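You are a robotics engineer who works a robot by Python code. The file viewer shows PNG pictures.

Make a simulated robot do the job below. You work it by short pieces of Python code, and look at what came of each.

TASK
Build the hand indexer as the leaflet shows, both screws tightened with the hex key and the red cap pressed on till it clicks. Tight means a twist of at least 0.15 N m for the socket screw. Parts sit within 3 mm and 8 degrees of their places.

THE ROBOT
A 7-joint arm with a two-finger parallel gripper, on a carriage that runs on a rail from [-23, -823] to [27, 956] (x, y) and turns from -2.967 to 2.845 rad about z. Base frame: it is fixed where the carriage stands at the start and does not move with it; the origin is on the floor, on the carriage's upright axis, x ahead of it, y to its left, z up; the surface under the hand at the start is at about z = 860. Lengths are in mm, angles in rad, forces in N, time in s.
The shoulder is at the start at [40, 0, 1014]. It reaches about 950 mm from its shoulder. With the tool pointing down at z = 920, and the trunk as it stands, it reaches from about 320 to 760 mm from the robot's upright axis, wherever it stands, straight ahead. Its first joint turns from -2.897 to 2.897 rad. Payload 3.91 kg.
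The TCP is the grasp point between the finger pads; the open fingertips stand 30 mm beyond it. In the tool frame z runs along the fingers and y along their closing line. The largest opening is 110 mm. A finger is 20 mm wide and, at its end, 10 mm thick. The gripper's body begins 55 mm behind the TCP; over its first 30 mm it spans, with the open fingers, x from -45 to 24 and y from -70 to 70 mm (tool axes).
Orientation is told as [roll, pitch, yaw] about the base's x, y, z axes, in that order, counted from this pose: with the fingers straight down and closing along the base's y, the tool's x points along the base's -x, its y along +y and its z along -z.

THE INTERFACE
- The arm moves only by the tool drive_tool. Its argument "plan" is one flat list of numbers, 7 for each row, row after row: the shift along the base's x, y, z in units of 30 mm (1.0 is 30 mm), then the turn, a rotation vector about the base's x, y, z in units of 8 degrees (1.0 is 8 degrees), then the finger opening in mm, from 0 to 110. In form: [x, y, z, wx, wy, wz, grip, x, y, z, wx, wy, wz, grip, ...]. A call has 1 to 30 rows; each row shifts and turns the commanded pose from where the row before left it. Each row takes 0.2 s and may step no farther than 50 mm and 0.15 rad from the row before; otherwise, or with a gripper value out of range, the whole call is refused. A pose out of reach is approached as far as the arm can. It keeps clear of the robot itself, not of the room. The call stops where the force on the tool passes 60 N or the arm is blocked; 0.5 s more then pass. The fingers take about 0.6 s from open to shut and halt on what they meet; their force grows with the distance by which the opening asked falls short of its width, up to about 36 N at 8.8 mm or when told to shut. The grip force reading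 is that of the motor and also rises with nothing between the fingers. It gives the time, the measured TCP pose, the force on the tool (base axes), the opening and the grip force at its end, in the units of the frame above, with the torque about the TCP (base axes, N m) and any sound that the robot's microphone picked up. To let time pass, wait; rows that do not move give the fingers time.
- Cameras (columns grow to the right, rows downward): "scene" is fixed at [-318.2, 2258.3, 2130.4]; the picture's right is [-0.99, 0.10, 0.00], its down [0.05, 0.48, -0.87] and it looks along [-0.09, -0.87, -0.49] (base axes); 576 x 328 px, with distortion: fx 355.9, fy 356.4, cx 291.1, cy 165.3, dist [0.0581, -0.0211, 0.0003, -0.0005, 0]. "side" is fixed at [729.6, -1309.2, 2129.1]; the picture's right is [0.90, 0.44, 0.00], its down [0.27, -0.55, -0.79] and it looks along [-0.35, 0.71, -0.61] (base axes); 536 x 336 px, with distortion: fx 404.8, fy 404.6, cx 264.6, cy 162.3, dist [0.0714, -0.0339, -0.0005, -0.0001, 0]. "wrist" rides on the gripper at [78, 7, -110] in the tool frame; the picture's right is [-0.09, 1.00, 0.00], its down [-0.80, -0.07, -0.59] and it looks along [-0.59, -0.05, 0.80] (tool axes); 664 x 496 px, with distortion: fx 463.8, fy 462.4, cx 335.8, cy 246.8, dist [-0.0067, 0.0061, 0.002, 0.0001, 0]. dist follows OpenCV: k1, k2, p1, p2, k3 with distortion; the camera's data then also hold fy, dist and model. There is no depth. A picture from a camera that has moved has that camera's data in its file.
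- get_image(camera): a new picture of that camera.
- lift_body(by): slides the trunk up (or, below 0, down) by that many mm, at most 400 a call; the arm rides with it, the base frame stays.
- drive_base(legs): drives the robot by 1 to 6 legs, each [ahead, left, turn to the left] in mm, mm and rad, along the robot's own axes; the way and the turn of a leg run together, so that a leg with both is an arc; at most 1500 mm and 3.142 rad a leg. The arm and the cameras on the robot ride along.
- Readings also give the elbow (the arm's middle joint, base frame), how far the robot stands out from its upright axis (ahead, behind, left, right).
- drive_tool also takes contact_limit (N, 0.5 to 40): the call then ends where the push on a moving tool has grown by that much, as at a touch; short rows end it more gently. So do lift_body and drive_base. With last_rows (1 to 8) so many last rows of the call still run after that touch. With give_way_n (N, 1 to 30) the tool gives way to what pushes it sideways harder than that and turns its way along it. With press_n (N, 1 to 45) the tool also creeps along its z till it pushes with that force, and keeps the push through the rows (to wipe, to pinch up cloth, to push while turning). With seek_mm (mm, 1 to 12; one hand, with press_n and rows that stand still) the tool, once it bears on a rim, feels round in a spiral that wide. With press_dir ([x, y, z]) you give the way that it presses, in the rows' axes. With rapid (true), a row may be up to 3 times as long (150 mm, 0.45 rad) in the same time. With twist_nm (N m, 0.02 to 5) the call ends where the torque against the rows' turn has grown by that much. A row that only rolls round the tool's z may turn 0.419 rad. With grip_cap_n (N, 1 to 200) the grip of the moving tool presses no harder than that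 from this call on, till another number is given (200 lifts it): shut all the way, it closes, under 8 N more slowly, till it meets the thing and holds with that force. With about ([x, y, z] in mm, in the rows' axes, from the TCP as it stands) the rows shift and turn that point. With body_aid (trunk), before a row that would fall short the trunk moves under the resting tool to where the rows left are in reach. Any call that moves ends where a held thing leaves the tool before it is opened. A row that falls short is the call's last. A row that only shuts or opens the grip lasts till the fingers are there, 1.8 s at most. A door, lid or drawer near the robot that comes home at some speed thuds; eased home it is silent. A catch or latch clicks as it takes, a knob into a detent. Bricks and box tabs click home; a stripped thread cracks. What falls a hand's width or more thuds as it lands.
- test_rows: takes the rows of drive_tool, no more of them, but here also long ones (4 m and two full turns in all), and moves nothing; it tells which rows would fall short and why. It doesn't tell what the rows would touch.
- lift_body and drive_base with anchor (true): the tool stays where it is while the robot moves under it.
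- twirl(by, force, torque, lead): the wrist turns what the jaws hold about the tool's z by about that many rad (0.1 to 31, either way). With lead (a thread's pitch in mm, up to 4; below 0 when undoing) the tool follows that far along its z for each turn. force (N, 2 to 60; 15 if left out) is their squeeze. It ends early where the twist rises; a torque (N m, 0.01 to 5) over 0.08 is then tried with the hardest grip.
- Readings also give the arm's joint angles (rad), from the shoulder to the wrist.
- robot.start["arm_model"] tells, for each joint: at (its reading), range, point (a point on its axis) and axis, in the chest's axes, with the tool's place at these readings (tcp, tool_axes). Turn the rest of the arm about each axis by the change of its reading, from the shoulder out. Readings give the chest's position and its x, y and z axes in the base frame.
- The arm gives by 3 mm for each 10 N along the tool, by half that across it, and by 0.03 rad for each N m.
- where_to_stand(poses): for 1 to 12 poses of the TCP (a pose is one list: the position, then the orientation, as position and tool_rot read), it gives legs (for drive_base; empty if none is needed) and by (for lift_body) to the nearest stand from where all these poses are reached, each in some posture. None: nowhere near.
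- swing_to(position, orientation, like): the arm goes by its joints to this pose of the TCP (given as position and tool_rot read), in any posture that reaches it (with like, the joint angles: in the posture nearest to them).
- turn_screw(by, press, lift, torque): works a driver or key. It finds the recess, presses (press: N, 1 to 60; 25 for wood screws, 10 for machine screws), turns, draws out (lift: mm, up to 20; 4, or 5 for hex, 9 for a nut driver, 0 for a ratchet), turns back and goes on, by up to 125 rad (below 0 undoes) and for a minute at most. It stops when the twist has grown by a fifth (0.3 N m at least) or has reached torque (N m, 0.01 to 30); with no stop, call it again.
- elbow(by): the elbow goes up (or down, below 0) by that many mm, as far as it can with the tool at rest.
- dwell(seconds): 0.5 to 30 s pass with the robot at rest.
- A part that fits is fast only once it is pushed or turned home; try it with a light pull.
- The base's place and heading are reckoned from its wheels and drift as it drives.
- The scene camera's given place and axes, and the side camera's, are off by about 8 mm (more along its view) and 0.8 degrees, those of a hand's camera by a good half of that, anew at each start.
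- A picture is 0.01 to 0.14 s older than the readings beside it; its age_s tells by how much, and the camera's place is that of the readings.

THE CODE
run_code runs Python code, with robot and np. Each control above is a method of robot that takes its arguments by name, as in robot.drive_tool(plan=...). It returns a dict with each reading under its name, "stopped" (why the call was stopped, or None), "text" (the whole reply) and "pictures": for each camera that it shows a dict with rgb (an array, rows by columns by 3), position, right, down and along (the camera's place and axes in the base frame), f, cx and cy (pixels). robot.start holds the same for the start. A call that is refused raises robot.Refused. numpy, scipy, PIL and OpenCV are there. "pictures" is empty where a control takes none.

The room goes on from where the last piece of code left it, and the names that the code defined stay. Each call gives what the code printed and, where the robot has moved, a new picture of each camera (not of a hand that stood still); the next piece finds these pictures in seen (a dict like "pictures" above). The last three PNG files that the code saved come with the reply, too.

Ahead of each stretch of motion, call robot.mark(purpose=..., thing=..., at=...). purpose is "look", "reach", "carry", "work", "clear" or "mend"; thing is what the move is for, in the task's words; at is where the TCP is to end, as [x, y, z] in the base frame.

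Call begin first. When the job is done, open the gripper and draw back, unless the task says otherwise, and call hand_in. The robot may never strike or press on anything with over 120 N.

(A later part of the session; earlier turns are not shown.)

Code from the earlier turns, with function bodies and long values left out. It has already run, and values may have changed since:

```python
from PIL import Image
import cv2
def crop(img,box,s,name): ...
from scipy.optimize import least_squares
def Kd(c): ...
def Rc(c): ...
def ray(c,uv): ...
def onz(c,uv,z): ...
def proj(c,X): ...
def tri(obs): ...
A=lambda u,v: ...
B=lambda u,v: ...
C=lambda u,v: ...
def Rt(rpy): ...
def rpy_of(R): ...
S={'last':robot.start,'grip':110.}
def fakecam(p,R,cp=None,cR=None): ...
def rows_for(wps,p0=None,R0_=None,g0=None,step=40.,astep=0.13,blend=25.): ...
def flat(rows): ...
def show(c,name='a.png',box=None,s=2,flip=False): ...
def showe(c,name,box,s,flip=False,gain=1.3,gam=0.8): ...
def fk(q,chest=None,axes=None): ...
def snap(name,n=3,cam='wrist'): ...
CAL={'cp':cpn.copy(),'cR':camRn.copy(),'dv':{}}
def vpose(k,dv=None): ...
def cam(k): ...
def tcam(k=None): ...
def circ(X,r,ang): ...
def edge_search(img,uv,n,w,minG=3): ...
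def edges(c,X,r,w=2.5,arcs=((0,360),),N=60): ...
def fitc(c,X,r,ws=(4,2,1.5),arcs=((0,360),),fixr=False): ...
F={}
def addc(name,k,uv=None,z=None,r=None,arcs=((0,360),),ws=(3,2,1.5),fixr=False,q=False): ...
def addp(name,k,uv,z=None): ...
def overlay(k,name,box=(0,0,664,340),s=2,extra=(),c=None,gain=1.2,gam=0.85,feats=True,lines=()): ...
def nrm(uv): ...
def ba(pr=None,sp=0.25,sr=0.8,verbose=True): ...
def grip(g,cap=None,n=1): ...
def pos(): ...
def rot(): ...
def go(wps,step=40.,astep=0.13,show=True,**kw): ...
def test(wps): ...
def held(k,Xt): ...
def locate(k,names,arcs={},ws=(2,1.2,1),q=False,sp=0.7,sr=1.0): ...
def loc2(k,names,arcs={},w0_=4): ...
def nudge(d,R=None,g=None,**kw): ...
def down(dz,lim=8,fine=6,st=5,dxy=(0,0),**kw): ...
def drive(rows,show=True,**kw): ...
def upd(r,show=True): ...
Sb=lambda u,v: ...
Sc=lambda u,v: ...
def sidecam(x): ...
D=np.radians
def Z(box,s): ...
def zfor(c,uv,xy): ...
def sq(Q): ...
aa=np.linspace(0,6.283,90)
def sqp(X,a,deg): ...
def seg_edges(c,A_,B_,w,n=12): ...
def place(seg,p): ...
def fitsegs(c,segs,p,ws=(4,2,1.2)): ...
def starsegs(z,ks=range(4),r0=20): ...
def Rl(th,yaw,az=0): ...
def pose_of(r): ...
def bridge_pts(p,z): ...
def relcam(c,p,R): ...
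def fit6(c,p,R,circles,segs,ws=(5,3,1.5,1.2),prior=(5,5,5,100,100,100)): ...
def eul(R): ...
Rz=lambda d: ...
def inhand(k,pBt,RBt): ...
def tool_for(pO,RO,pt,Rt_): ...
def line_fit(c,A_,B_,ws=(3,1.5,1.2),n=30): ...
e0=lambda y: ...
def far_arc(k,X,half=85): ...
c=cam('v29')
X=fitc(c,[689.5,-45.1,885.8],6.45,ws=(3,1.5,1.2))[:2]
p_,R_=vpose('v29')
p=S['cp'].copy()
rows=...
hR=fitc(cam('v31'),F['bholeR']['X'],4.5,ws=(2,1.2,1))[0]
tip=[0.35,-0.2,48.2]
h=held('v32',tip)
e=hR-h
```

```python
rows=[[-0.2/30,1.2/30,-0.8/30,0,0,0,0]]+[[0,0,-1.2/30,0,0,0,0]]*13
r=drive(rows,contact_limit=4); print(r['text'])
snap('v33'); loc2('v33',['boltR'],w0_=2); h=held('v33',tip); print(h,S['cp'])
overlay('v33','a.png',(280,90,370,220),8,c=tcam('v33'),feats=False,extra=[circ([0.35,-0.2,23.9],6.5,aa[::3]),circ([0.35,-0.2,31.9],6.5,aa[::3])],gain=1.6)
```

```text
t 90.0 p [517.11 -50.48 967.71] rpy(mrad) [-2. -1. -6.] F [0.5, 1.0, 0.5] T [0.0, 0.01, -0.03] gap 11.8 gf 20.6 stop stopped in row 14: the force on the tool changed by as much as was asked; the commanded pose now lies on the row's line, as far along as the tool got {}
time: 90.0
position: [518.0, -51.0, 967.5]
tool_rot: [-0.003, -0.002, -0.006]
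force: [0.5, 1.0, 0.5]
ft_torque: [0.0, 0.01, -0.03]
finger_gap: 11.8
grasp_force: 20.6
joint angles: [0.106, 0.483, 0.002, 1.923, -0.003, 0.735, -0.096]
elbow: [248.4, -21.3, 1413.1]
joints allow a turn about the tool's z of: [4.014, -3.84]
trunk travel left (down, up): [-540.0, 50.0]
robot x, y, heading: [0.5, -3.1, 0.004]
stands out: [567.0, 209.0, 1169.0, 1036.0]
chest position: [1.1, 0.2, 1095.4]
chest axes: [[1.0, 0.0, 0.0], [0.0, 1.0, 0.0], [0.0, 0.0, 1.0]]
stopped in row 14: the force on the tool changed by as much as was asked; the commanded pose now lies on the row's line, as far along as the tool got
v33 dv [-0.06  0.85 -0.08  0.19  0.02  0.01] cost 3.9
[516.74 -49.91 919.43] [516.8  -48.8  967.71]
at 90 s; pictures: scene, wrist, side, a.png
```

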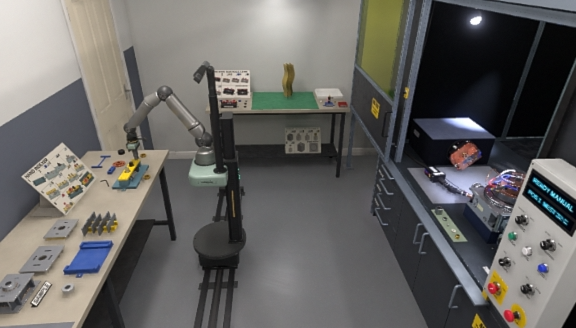

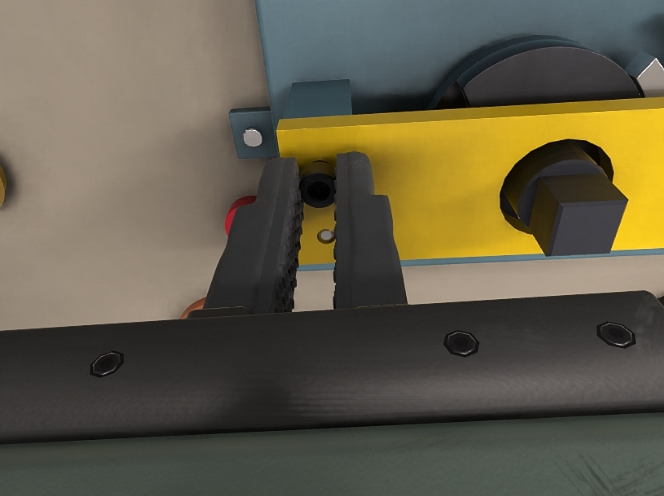

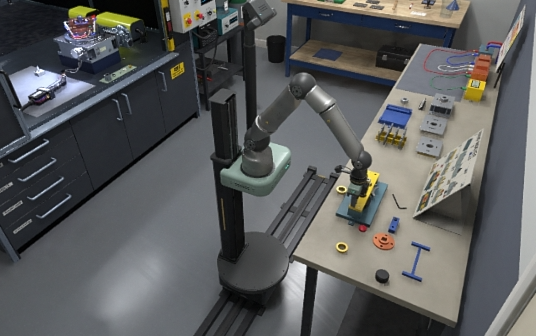

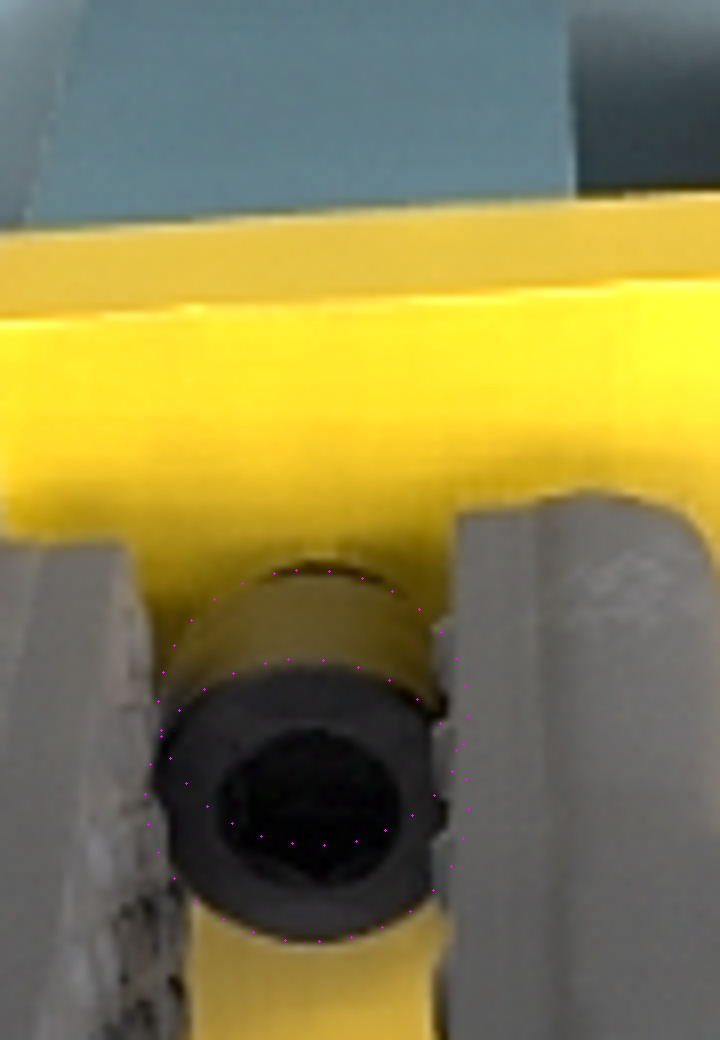

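```python
robot.mark(purpose='work',thing='socket screw',at=[516.8,-49.7,963])
r=upd(robot.twirl(by=13,force=7,torque=0.06,lead=1.25)); print(r['text'])
snap('v34',5)
overlay('v34','a.png',(270,110,370,230),8,feats=False,extra=[circ(hR,6.5,aa[::3]),circ(hR+[0,0,10],6.5,aa[::3])],gain=1.8)
```

```text
t 114.7 p [516.51 -49.69 965.51] rpy(mrad) [  -6.    5. 2695.] F [0.3, 0.0, 1.0] T [0.01, 0.02, -0.03] gap 20.8 gf 0.1 stop None {'mean force': [-0.04, -0.99, -0.4], 'fingers rolled': 13.003, 'strokes': 5}
time: 114.7
position: [516.3, -50.0, 966.0]
tool_rot: [-0.006, 0.004, 2.697]
force: [0.3, 0.0, 1.0]
mean force: [-0.04, -0.99, -0.4]
ft_torque: [0.01, 0.02, -0.03]
finger_gap: 20.8
grasp_force: 0.1
joint angles: [-0.548, 0.648, -0.846, 1.93, 0.651, 0.853, 2.943]
elbow: [268.7, 105.2, 1379.9]
trunk travel left (down, up): [-540.0, 50.0]
robot x, y, heading: [0.5, -3.1, 0.004]
stands out: [610.0, 209.0, 1169.0, 1036.0]
chest position: [1.1, 0.2, 1095.5]
chest axes: [[1.0, 0.0001, 0.0], [-0.0001, 1.0, 0.0], [0.0, 0.0, 1.0]]
fingers rolled: 13.003
strokes: 5
at 115 s; pictures: scene, wrist, side, a.png
```

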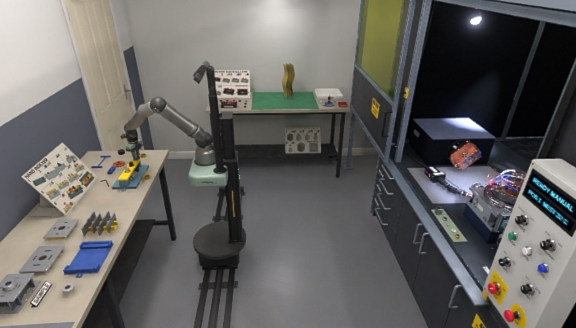

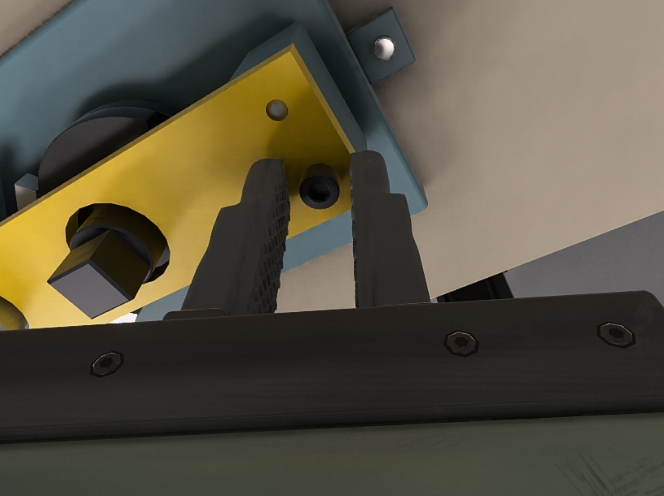

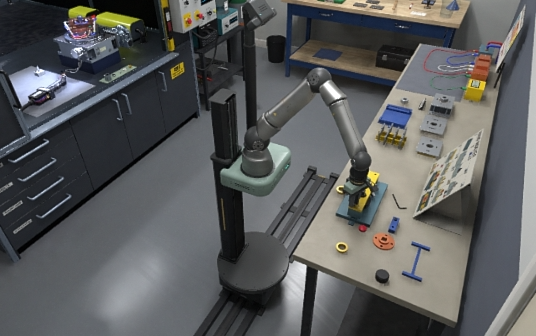

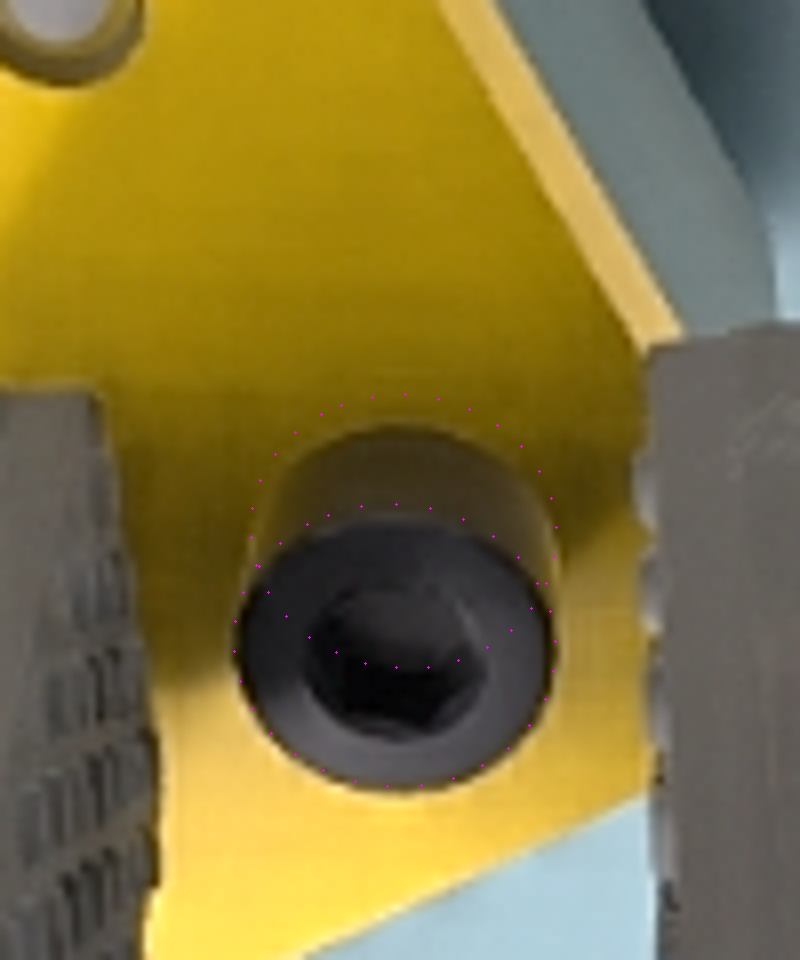

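```python
r=upd(robot.twirl(by=14,force=7,torque=0.06,lead=1.25)); print(r['text'])
snap('v35',5)
overlay('v35','a.png',(270,110,370,230),8,feats=False,extra=[circ(hR,6.5,aa[::3]),circ(hR+[0,0,8],6.5,aa[::3])],gain=1.8)
```

```text
t 148.8 p [515.98 -49.89 963.93] rpy(mrad) [   -3.     6. -2435.] F [0.0, 0.6, 0.0] T [-0.01, -0.03, -0.02] gap 21.3 gf 0.0 stop the twist at the wrist rose to the torque asked for {'mean force': [0.12, 0.15, -0.09], 'fingers rolled': 11.956, 'strokes': 6}
time: 148.8
position: [517.0, -49.6, 963.6]
tool_rot: [0.0, 0.007, -2.436]
force: [0.0, 0.6, 0.0]
mean force: [0.12, 0.15, -0.09]
ft_torque: [-0.01, -0.03, -0.02]
finger_gap: 21.3
grasp_force: 0.0
joint angles: [-0.358, 0.559, -0.586, 1.929, 0.44, 0.782, 1.957]
elbow: [261.9, 60.2, 1399.7]
trunk travel left (down, up): [-540.0, 50.0]
robot x, y, heading: [0.5, -3.1, 0.004]
stands out: [606.0, 209.0, 1169.0, 1036.0]
chest position: [1.1, 0.2, 1095.5]
chest axes: [[1.0, 0.0, 0.0], [0.0, 1.0, 0.0], [0.0, 0.0, 1.0]]
fingers rolled: 11.956
strokes: 6
stopped: the twist at the wrist rose to the torque asked for
at 149 s; pictures: scene, wrist, side, a.png
```

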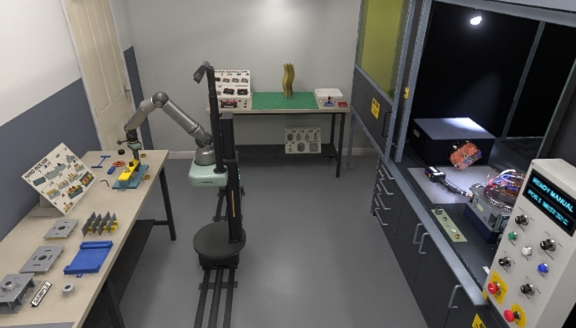

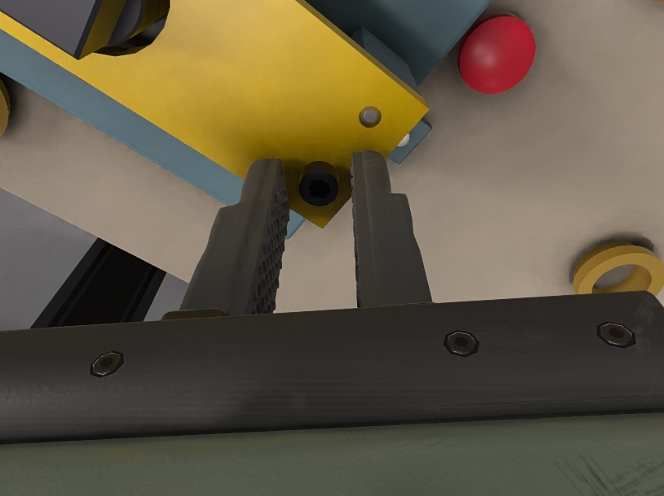

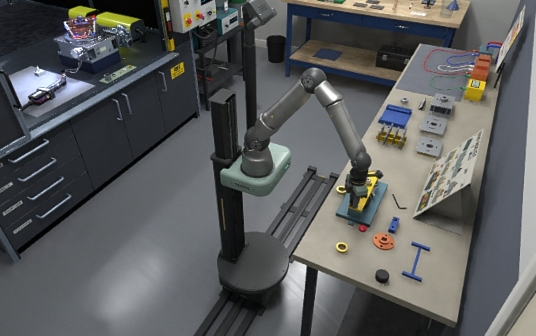

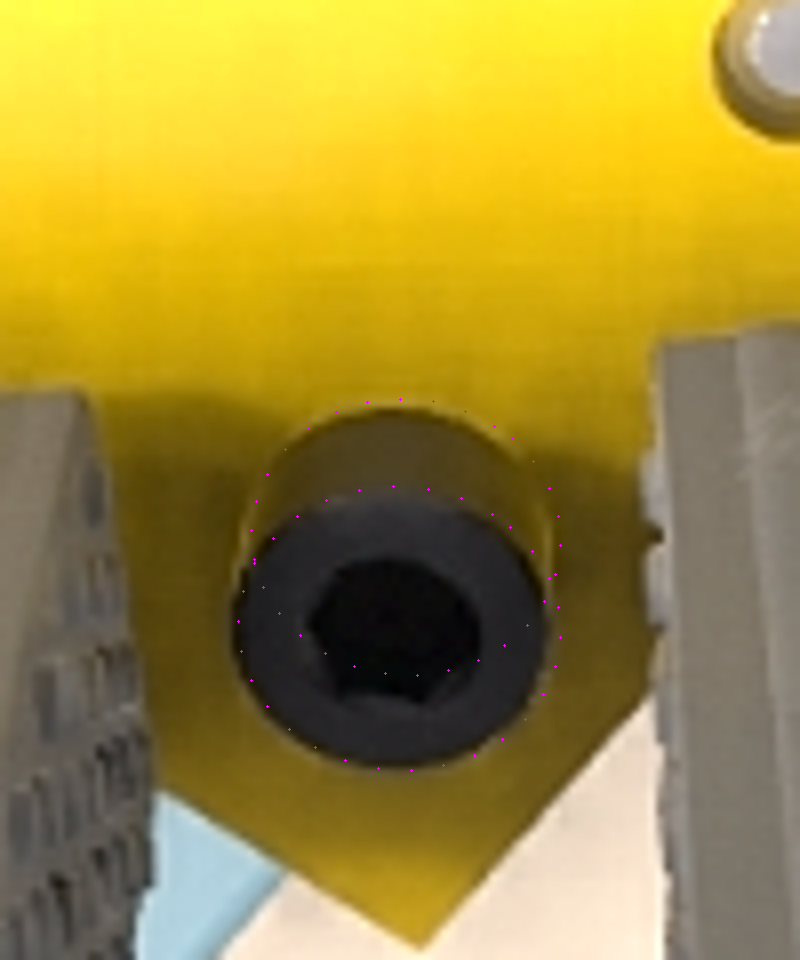

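```python
snap('v35',12)
S['cp'],S['cR']=pos(),rot(); S['cp'][:2]=[516.8,-49.0]; S['grip']=21.
robot.mark(purpose='clear',thing='socket screw',at=[517,-49,1000])
r=go([([517,-49,1002],Rt([0,0,D(-134)]),24)],step=30)
snap('v36',10)
robot.mark(purpose='reach',thing='socket screw',at=[690.8,-0.7,909])
r=go([([670,-6,985],[0,0,D(-70)],24),([690.8,-0.7,945],[0,0,D(-62)],24),([690.8,-0.7,915],[0,0,D(-62)],24)],step=32,astep=0.14)
snap('v37'); c=cam('v37')
X=fitc(c,[690.7,-0.8,885.8],6.4,ws=(5,3,1.5,1.2))[:2]; p_,R_=vpose('v37'); print(X,R_.T@(X[0]-p_),r['joint angles'])
overlay('v37','a.png',(240,110,420,240),6,extra=[circ(X[0],6.5,aa[::3]),circ(X[0]-[0,0,8],6.5,aa[::3])],gain=1.8)
def topview(k,X,half=9,s=40,gain=2.5,gam=0.7):
    c=cam(k); n=int(2*half*s); g=(np.arange(n)+.5)/s-half; xx,yy=np.meshgrid(g,-g)
    uv=proj(c,np.c_[X[0]+xx.ravel(),X[1]+yy.ravel(),np.full(n*n,X[2])]).reshape(n,n,2).astype(np.float32)
    a=cv2.remap(c['rgb'].astype(np.float32),uv[...,0],uv[...,1],cv2.INTER_CUBIC)
    return (np.clip(a/255*gain,0,1)**gam*255).astype(np.uint8)
Image.fromarray(np.hstack([topview('v35',hR+[0,0,8]),topview('v36',hR+[0,0,8])])).save('b.png')
```

```text
t 150.1 p [ 516.9   -50.73 1002.84] rpy(mrad) [    4.     4. -2343.] F [0.0, 0.5, -0.6] T [0.0, 0.03, -0.01] gap 24.2 gf 0.2 stop None {}
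t 153.1 p [690.42  -3.41 916.06] rpy(mrad) [   -1.     1. -1086.] F [0.4, -0.4, -0.5] T [0.01, 0.01, 0.0] gap 24.2 gf 0.1 stop None {}
(array([691.01,  -1.86, 885.8 ]), np.float64(6.486648543132174)) [ 1.08  1.26 30.26] [-0.127, 0.955, -0.239, 1.213, 0.232, 1.0, 0.946]
at 153 s; pictures: scene, wrist, side, a.png, b.png
```

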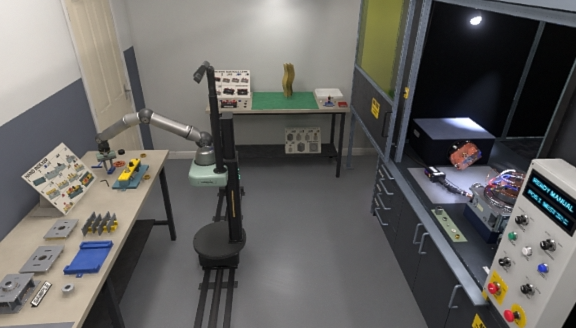

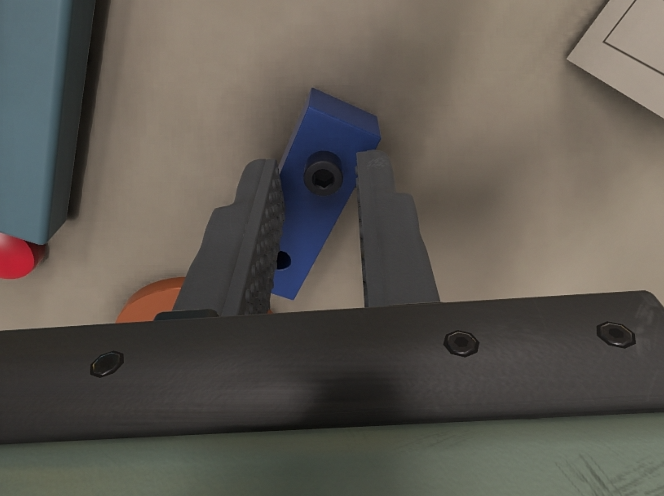

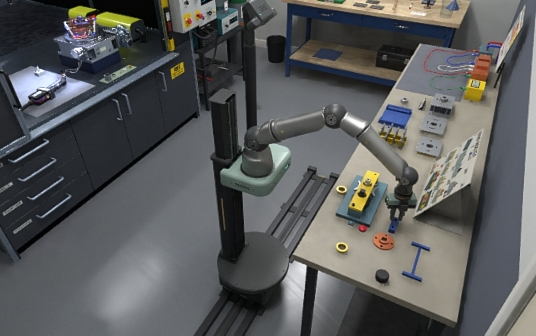

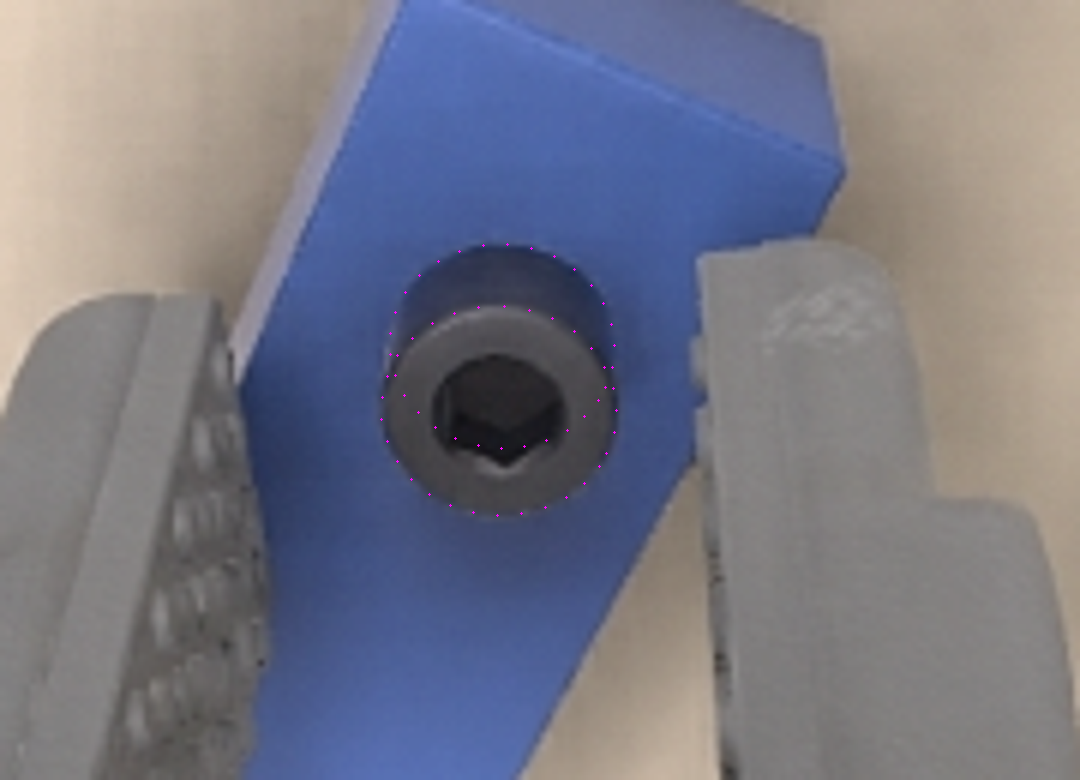

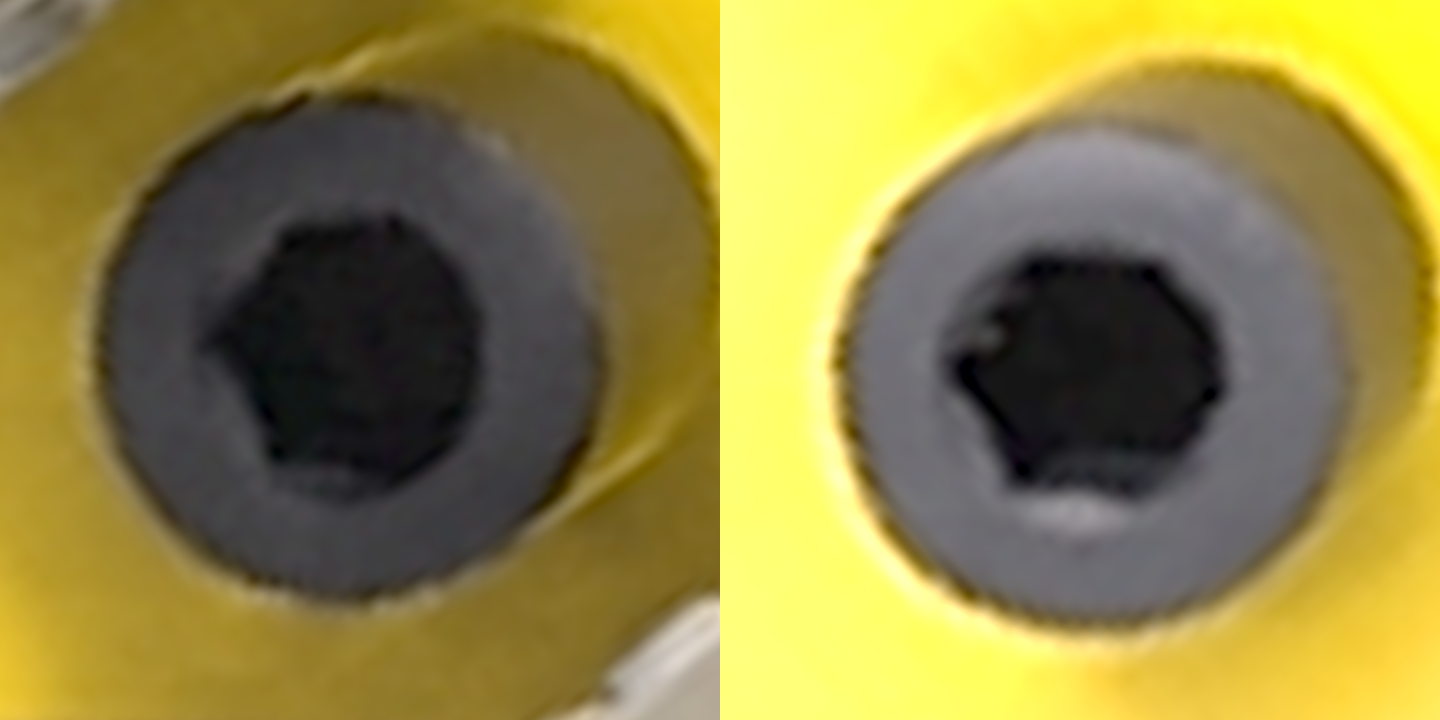

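```python
r=drive([[0.5/30,1.4/30,-4/30,0,0,0,21],[0,0,-2.2/30,0,0,0,19],[0,0,0,0,0,0,0]],grip_cap_n=25)
snap('v38'); print(fitc(tcam('v38'),[0,0,23.9],6.4,ws=(3,1.5,1.2))[:2])
robot.mark(purpose='carry',thing='socket screw',at=[547.6,193.1,968])
p=S['cp'].copy()
rows=[[0,0,6/30,0,0,0,0],[0,0,12/30,0,0,0,0]]+rows_for([(p+[0,0,50],None,0),([645,70,1010],[0,0,D(-38)],0),([560,180,1012],[0.002,0.002,0],0),([547.6,193.3,1002],None,0)],p+[0,0,18],S['cR'],step=35)
r=drive(rows); print(r['joint angles'])
snap('v39'); overlay('v39','a.png',extra=[F[n]['X'] for n in ('dowL','stud')]+[circ(F['holeL']['X']+[0,0,10],4.5,aa[::3])],gain=1.3)
overlay('v39','b.png',(280,90,370,220),8,c=tcam('v39'),extra=[circ([0,0,23.9],6.5,aa[::3]),circ([0,0,31.9],6.5,aa[::3]),circ([0,0,47.9],4,aa[::3])],gain=1.6)
```

```text
t 154.5 p [690.44  -0.67 910.86] rpy(mrad) [    0.    -1. -1085.] F [-0.6, -0.3, 1.7] T [0.0, 0.05, -0.01] gap 11.9 gf 23.6 stop None {}
(array([-0.73, -0.41, 23.9 ]), np.float64(6.264908744711647))
t 158.0 p [ 546.79  193.63 1002.28] rpy(mrad) [ 3.  5. -7.] F [-0.6, 0.2, -0.5] T [-0.01, -0.02, 0.01] gap 11.9 gf 22.7 stop None {}
[-0.36, 0.562, 0.005, 1.663, 0.002, 0.92, 0.37]
at 158 s; pictures: scene, wrist, side, a.png, b.png
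```

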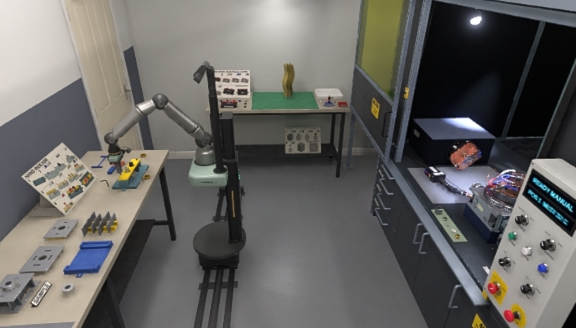

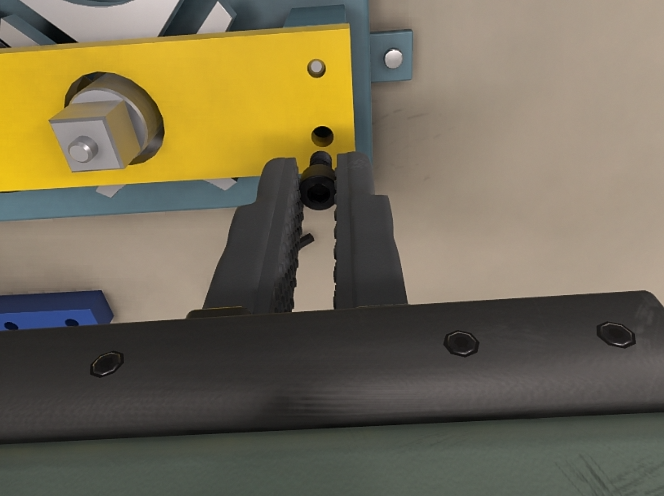

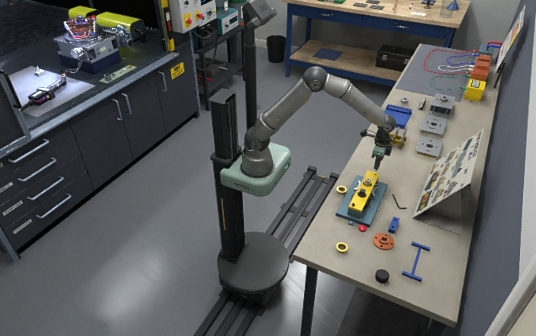

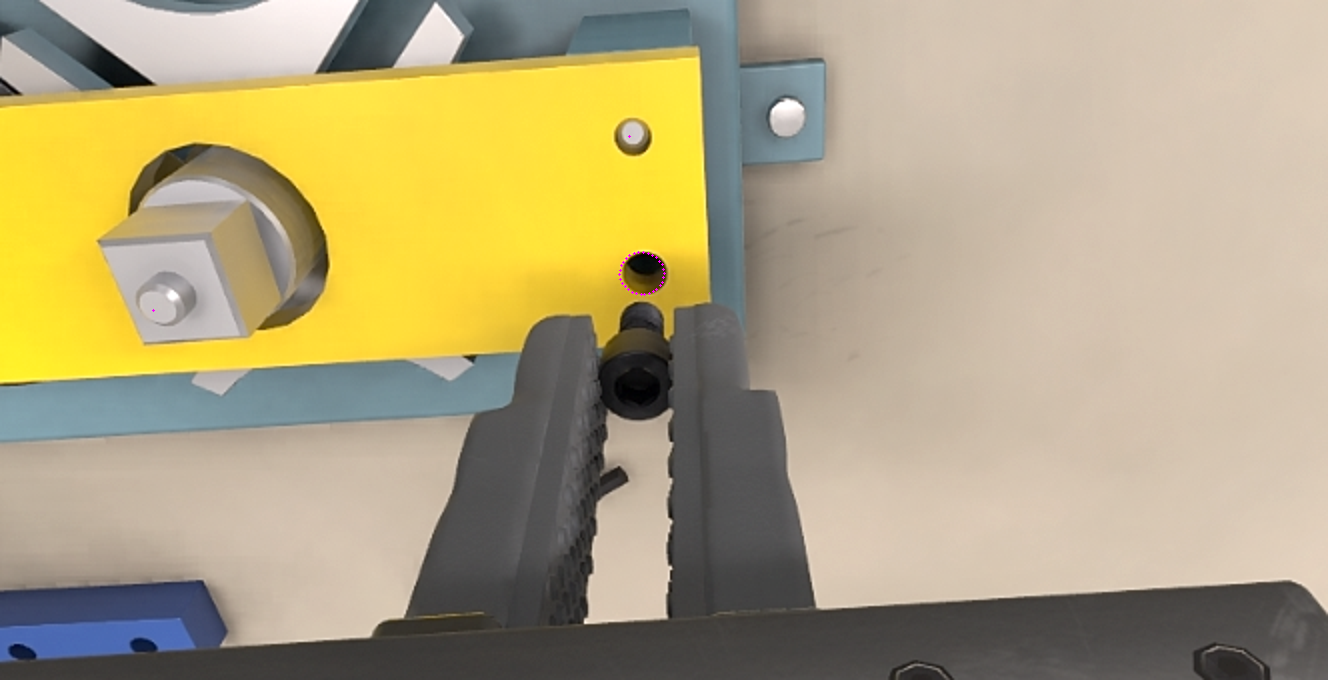

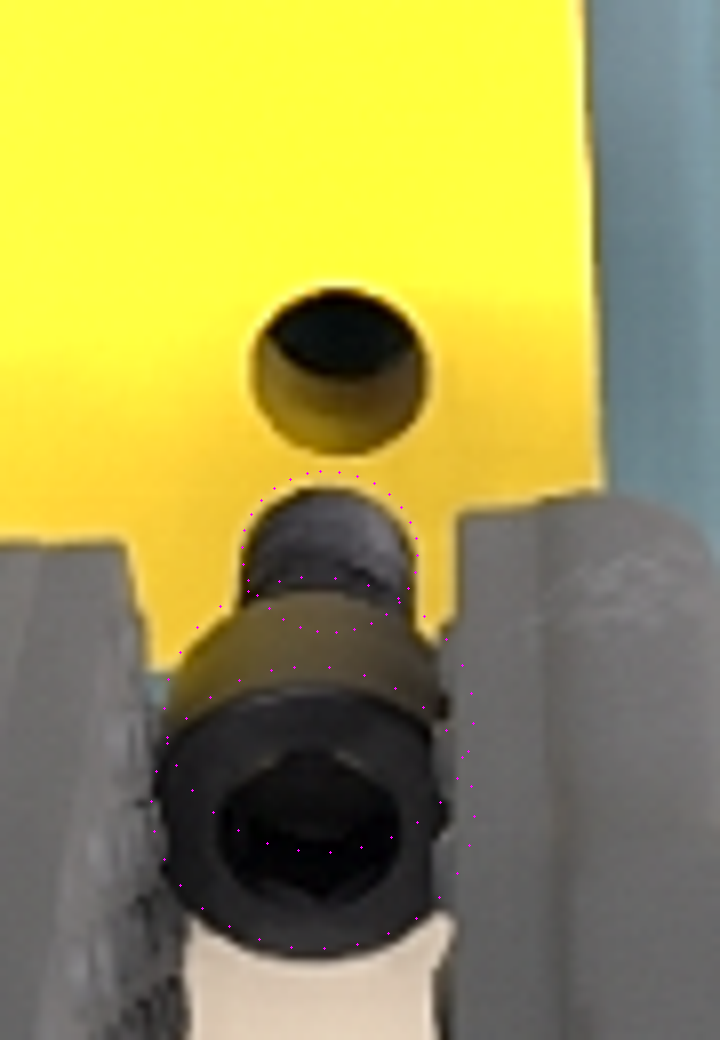

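```python
addc('dowL','v39',C(632,132),ws=(1.2,1,1)); addc('stud','v39',C(158,304),ws=(1.2,1,1))
addc('boltL','v39',C(786,118),866.7,4.44,ws=(1.5,1.2,1)); addc('boltL','v20',C(1052,94),ws=(1.5,1,1)); addc('boltL','v15',(189,181),ws=(1.5,1,1)); addc('boltL','v1',C(1007,46),ws=(1.5,1,1))
ba(['boltL','holeL','dowL','stud'],sp=0.6,sr=1.0,verbose=False); print(CAL['dv']['v39'])
addc('bholeL','v39',C(644,272),931.4,4.5,ws=(2,1.2,1)); addc('bdowL','v39',C(633,137),931.4,3.4,ws=(1.5,1.2,1)); hL=F['bholeL']['X'].copy()
tip=[-0.75,-0.15,48.2]; print(held('v39',tip),hL,S['cp'])
r=go([([546.9,193.4,982],[0.003,0.001,0],0)],step=15)
snap('v40'); loc2('v40',['boltL','bdowL','stud'],w0_=2); h=held('v40',tip); e=hL-h; print(h,e)
overlay('v40','a.png',(280,60,420,220),6,extra=[circ(hL,4.5,aa[::3])],gain=1.4)
```

```text
dowL v39 [520.01 194.37 930.25] 2.04 60 0.12
stud v39 [532.3  112.44 963.31] 2.96 57 0.14
boltL v39 [536.23 229.2  866.7 ] 4.38 54 0.17
boltL v20 [536.83 228.85 866.7 ] 4.35 54 0.2
boltL v15 [537.14 228.2  866.7 ] 4.43 55 0.17
boltL v1 [536.65 228.69 866.7 ] 4.35 57 0.14
  holeL [547.54 193.09 921.04] 4.28 [0.31 0.23 0.56]
  dowL [520.55 193.79 930.29] 2.03 [0.29 0.23 0.56]
  stud [533.   111.47 963.11] 3.0 [0.27 0.19 0.56]
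  boltL [536.53 228.56 867.6 ] 4.37 [0.36 0.27 0.67]
[ 0.47 -0.54  0.34 -0.19 -0.04  0.  ]
bholeL v39 [547.97 192.98 931.4 ] 4.53 60 0.1
bdowL v39 [520.98 193.82 931.4 ] 3.48 60 0.08
[547.78 193.08 954.42] [547.97 192.98 931.4 ] [ 547.6  193.3 1002. ]
t 159.2 p [546.27 192.94 981.73] rpy(mrad) [ 2.  4. -4.] F [-0.1, 0.3, -0.6] T [0.01, 0.03, -0.02] gap 11.9 gf 23.1 stop None {}
v40 dv [ 0.03 -0.38  0.23  0.24 -0.14 -0.8 ] cost 5.6
[546.88 192.51 933.75] [ 1.09  0.47 -2.35]
at 159 s; pictures: scene, wrist, side, a.png
```

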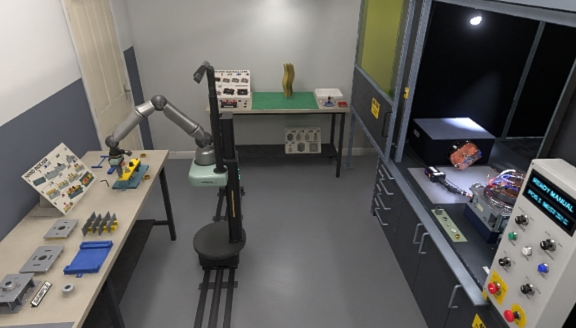

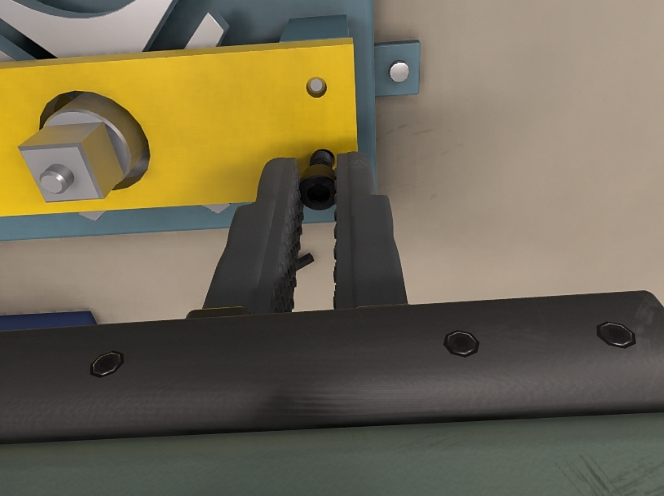

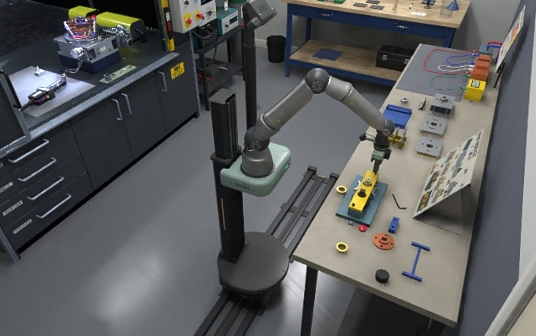

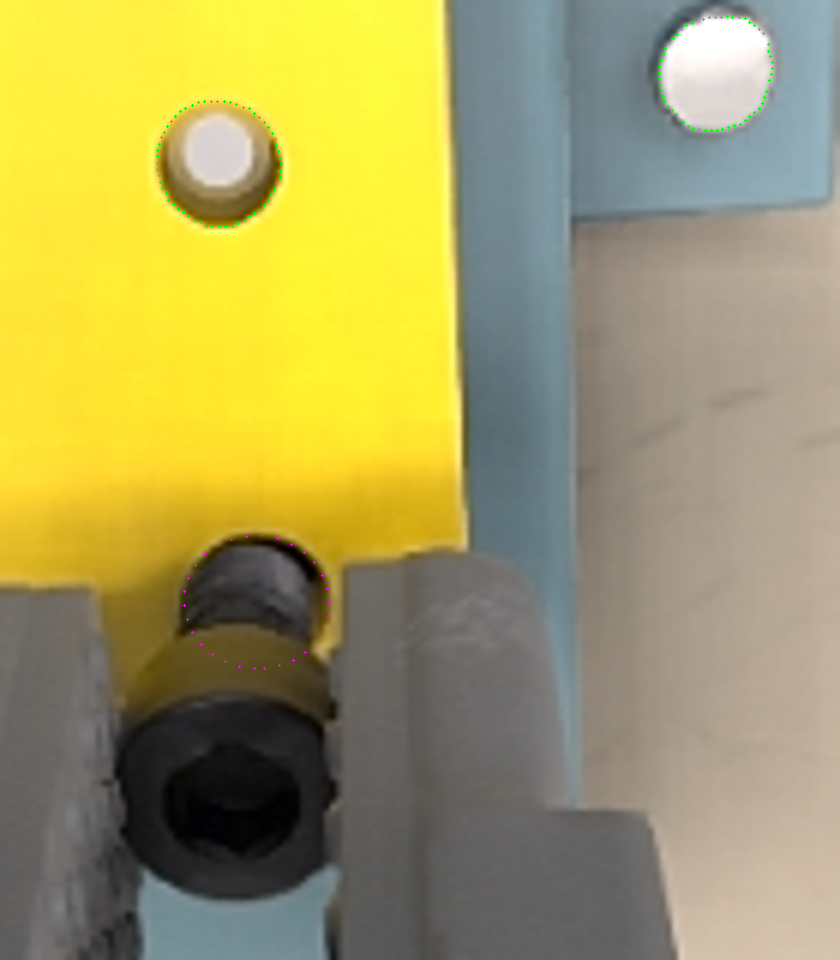

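```python
rows=[[0.9/30,0.5/30,-0.5/30,0,0,0,0]]+[[0,0,-1.2/30,0,0,0,0]]*14
r=drive(rows,contact_limit=4)
snap('v41'); loc2('v41',['boltL','bdowL','stud'],w0_=2); h=held('v41',tip); print(h,S['cp'])
if h[2]<921:
    robot.mark(purpose='work',thing='socket screw',at=[547.6,193.1,963])
    r=upd(robot.twirl(by=28,force=7,torque=0.06,lead=1.25)); print(r['joint angles'])
    snap('v42',12)
    overlay('v42','a.png',(270,110,370,230),8,feats=False,extra=[circ(hL,6.5,aa[::3]),circ(hL+[0,0,8],6.5,aa[::3])],gain=1.8)
    Image.fromarray(topview('v42',hL+[0,0,8])).save('b.png')
```

```text
t 162.7 p [547.4  193.48 967.71] rpy(mrad) [ 3.  1. -6.] F [-0.3, -0.5, 0.4] T [-0.02, -0.02, 0.02] gap 11.8 gf 22.8 stop stopped in row 15: the force on the tool changed by as much as was asked; the commanded pose now lies on the row's line, as far along as the tool got {}
v41 dv [-0.18 -0.32 -0.35 -0.03  0.6   0.26] cost 6.7
[547.88 193.13 919.15] [547.8  193.9  967.71]
t 226.7 p [547.78 193.08 964.  ] rpy(mrad) [   6.    5. -152.] F [-0.4, 0.3, 0.1] T [0.01, -0.01, -0.01] gap 20.7 gf 0.0 stop the twist at the wrist rose to the torque asked for {'mean force': [-0.4, 0.21, 0.24], 'fingers rolled': 25.237, 'strokes': 12}
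[-0.401, 0.618, -0.056, 1.688, 0.056, 0.838, 0.469]
at 227 s; pictures: scene, wrist, side, a.png, b.png
```

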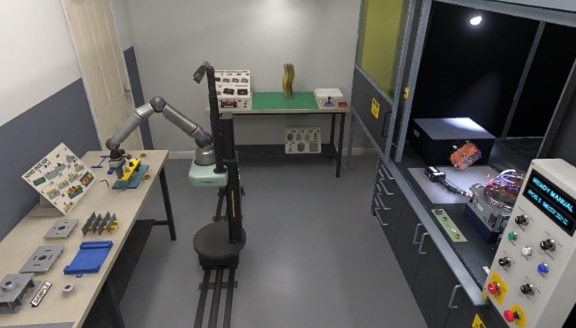

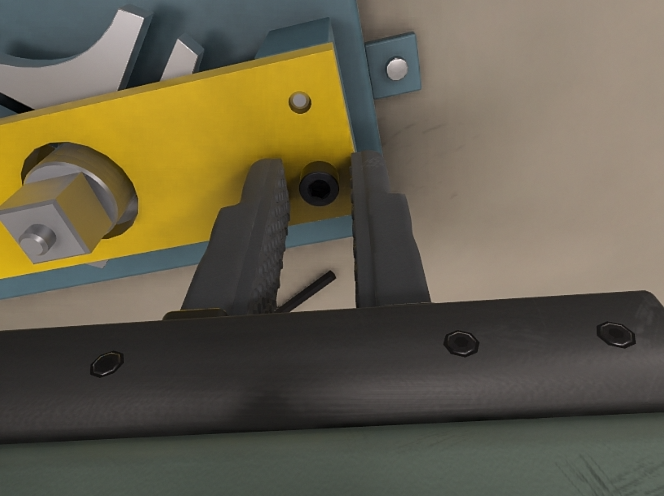

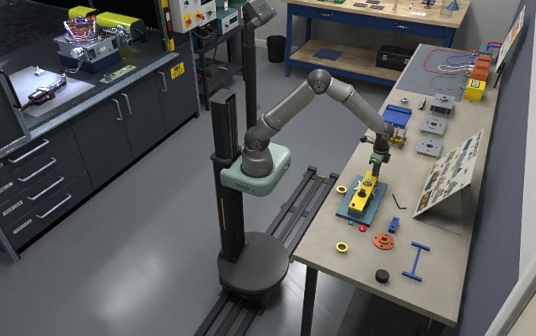

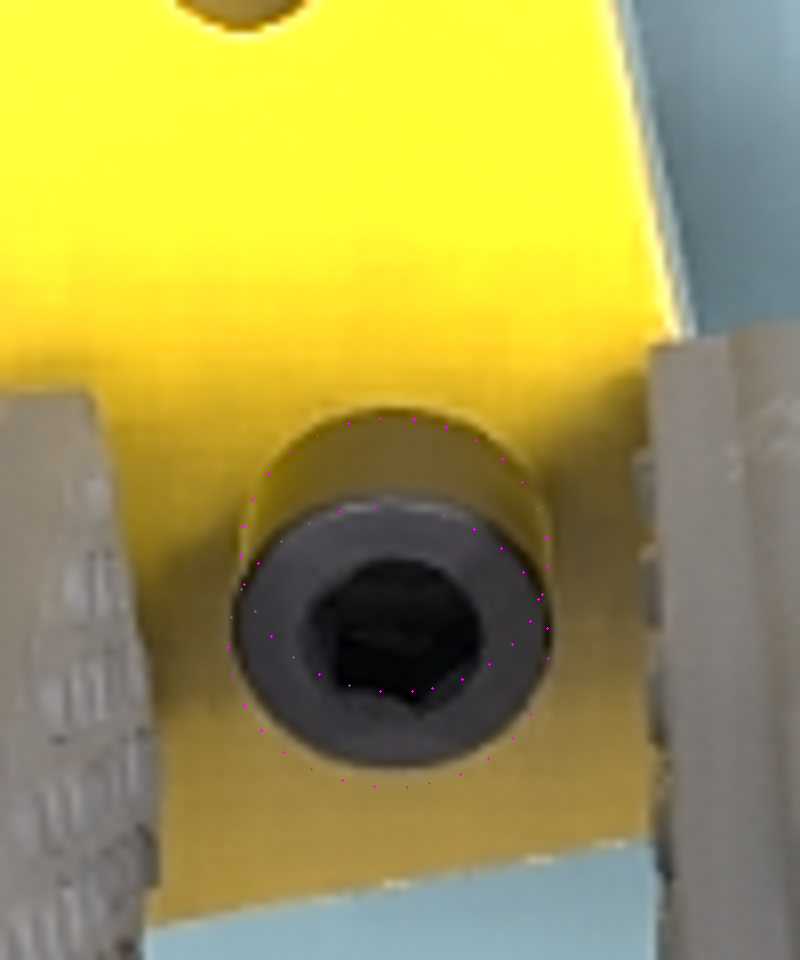

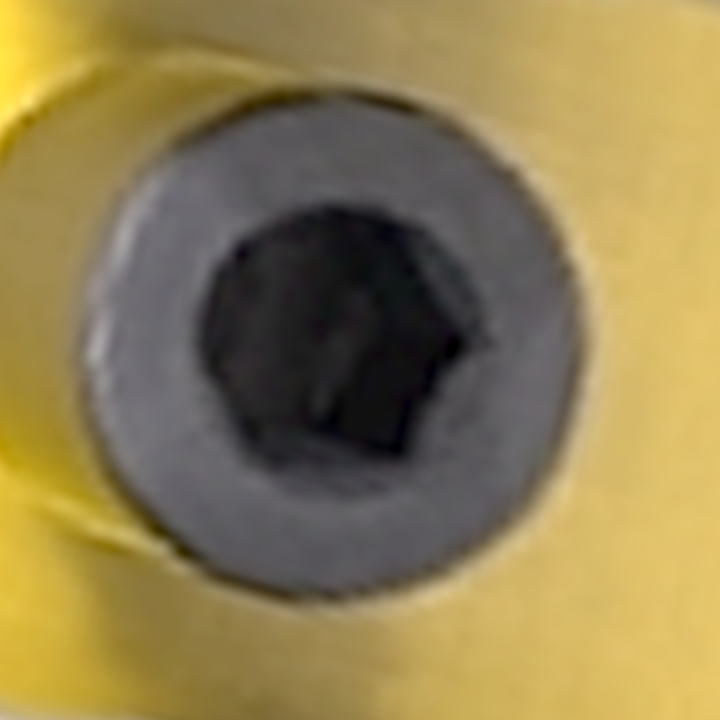

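```python
loc2('v42',['boltL','bdowL','stud'],w0_=3)
S['cp'],S['cR']=pos(),rot(); S['cp'][:2]=[547.8,193.9]; S['grip']=21.
for k,pts_ in [('v1',[C(866,289),C(722,380),C(745,423)]),('v14',[C(1121,452)]),('v42',[(334,275)]),('v20',[C(704,579)]),('v8',[C(1029,497)]),('v10',[C(1176,565)])]:
    print(k,onz(cam(k),pts_,863)[:,:2])
def keymodel(L=91.,l=33.,rb=9.,a=6.):
    """key frame: x along the long arm, y along the short arm; returns hex rings along the centre line"""
    path=[((L,0),(0,1)),((rb,0),(0,1))]+[((rb-rb*np.sin(t),rb-rb*np.cos(t)),(np.sin(t),np.cos(t))) for t in np.linspace(0,np.pi/2,7)[1:]]+[((0,l),(1,0))]
    h=D(np.arange(6)*60); rr=a/np.sqrt(3)
    return np.array([[[c_[0]+rr*np.cos(x)*n_[0],c_[1]+rr*np.cos(x)*n_[1],rr*np.sin(x)] for x in h] for c_,n_ in path])
def keylines(p,R,**kw):
    M=keymodel(**kw)@R.T+p
    return [M[:,i] for i in range(6)]+[M[0,[0,1,2,3,4,5,0]],M[-1,[0,1,2,3,4,5,0]]]
def keyR(al): u=np.array([np.cos(D(al)),np.sin(D(al)),0]); s=np.array([u[1],-u[0],0]); return np.c_[u,s,np.cross(u,s)]
```

```text
v42 dv [-0.05 -0.21  0.09  0.67  0.47  0.41] cost 9.0
v1 [[644.38 173.11]
 [689.87  98.48]
 [717.88 109.51]]
v14 [[644.44 173.12]]
v42 [[644.22 174.38]]
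v20 [[718.04 109.36]]
v8 [[718.31 108.87]]
v10 [[644.22 173.19]]
at 227 s; pictures: none, as the robot has not moved
```

```python
def keymask(c,p,R,box,ss=4,**kw):
    M=keymodel(**kw)@R.T+p; uv=proj(c,M.reshape(-1,3)).reshape(len(M),6,2); uv=((uv+.5-box[:2])*ss-.5)*16
    m=np.zeros(((box[3]-box[1])*ss,(box[2]-box[0])*ss),np.uint8)
    for i in range(len(M)-1): cv2.fillConvexPoly(m,cv2.convexHull(np.round(uv[i:i+2].reshape(-1,2)).astype(np.int32)),1,cv2.LINE_8,4)
    return m
def key_sil(c,p,R,L,l,rng=((14,None),(12,None))):
    """silhouette sample points (key frame) with outward image normals"""
    out=[]; rr=6/np.sqrt(3); h=D(np.arange(6)*60)
    for arm,(t0,t1),ln in zip((0,1),rng,(L,l)):
        ax=np.eye(3)[arm]; off=np.c_[rr*np.cos(h)*(arm==1),rr*np.cos(h)*(arm==0),rr*np.sin(h)]
        for t in np.linspace(t0,ln-3 if t1 is None else t1,10):
            cpt=ax*t; a,b=proj(c,np.array([cpt,cpt+ax])@R.T+p); n=np.array([(b-a)[1],-(b-a)[0]]); n/=np.linalg.norm(n); q=proj(c,(cpt+off)@R.T+p)@n
            out+=[(cpt+off[q.argmax()],n,-1),(cpt+off[q.argmin()],-n,-1)]
        if t1 is None:
            cpt=ax*ln; a,b=proj(c,np.array([cpt,cpt+ax])@R.T+p); n=(b-a)/np.linalg.norm(b-a); mids=np.r_[(off+np.roll(off,1,0))/2]; q=proj(c,(cpt+mids)@R.T+p)@n
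            out+=[(mids[q.argmax()],n,arm)]*3
    return out
def fitkey(views,x):
    for w in (4,2,1.5):
        ob=[]
        for k in views:
            c=cam(k); p=np.r_[x[:2],863]; R=keyR(x[2])
            for X,n,arm in key_sil(c,p,R,x[3],x[4]):
                XX=X+(np.eye(3)[arm]*x[3+arm] if arm>=0 else 0); uv=proj(c,R@XX+p)
                b=(int(uv[0])-12,int(uv[1])-12)
                if b[0]<0 or b[1]<0 or uv[0]>655: continue
                e=edge_search(c['rgb'][b[1]:b[1]+25,b[0]:b[0]+25],(uv-b)[None],n[None],w,minG=25)
                if len(e): ob.append((c,X,n,arm,e[0]+b))
        f=lambda x:np.array([(proj(c,keyR(x[2])@(X+(np.eye(3)[arm]*x[3+arm] if arm>=0 else 0))+np.r_[x[:2],863])-e)@n for c,X,n,arm,e in ob])
        o=least_squares(f,x,loss='soft_l1',f_scale=0.3); x=o.x
    print(x,np.median(o.fun),np.std(o.fun),len(ob)); return x
KX=fitkey(['v1','v8'],np.array([691,95,121,91,31.]))
for k,n,b in [('v8','a.png',(480,100,664,260)),('v1','b.png',(345,130,450,225))]:
    overlay(k,n,b,7 if k=='v8' else 10,gain=1.6,feats=False,lines=keylines(np.r_[KX[:2],863],keyR(KX[2]),L=KX[3],l=KX[4]))
```

```text
[688.53  92.98 119.11  91.42  32.44] 0.08089300454902845 0.177767884299426 81
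at 227 s; pictures: a.png, b.png
```

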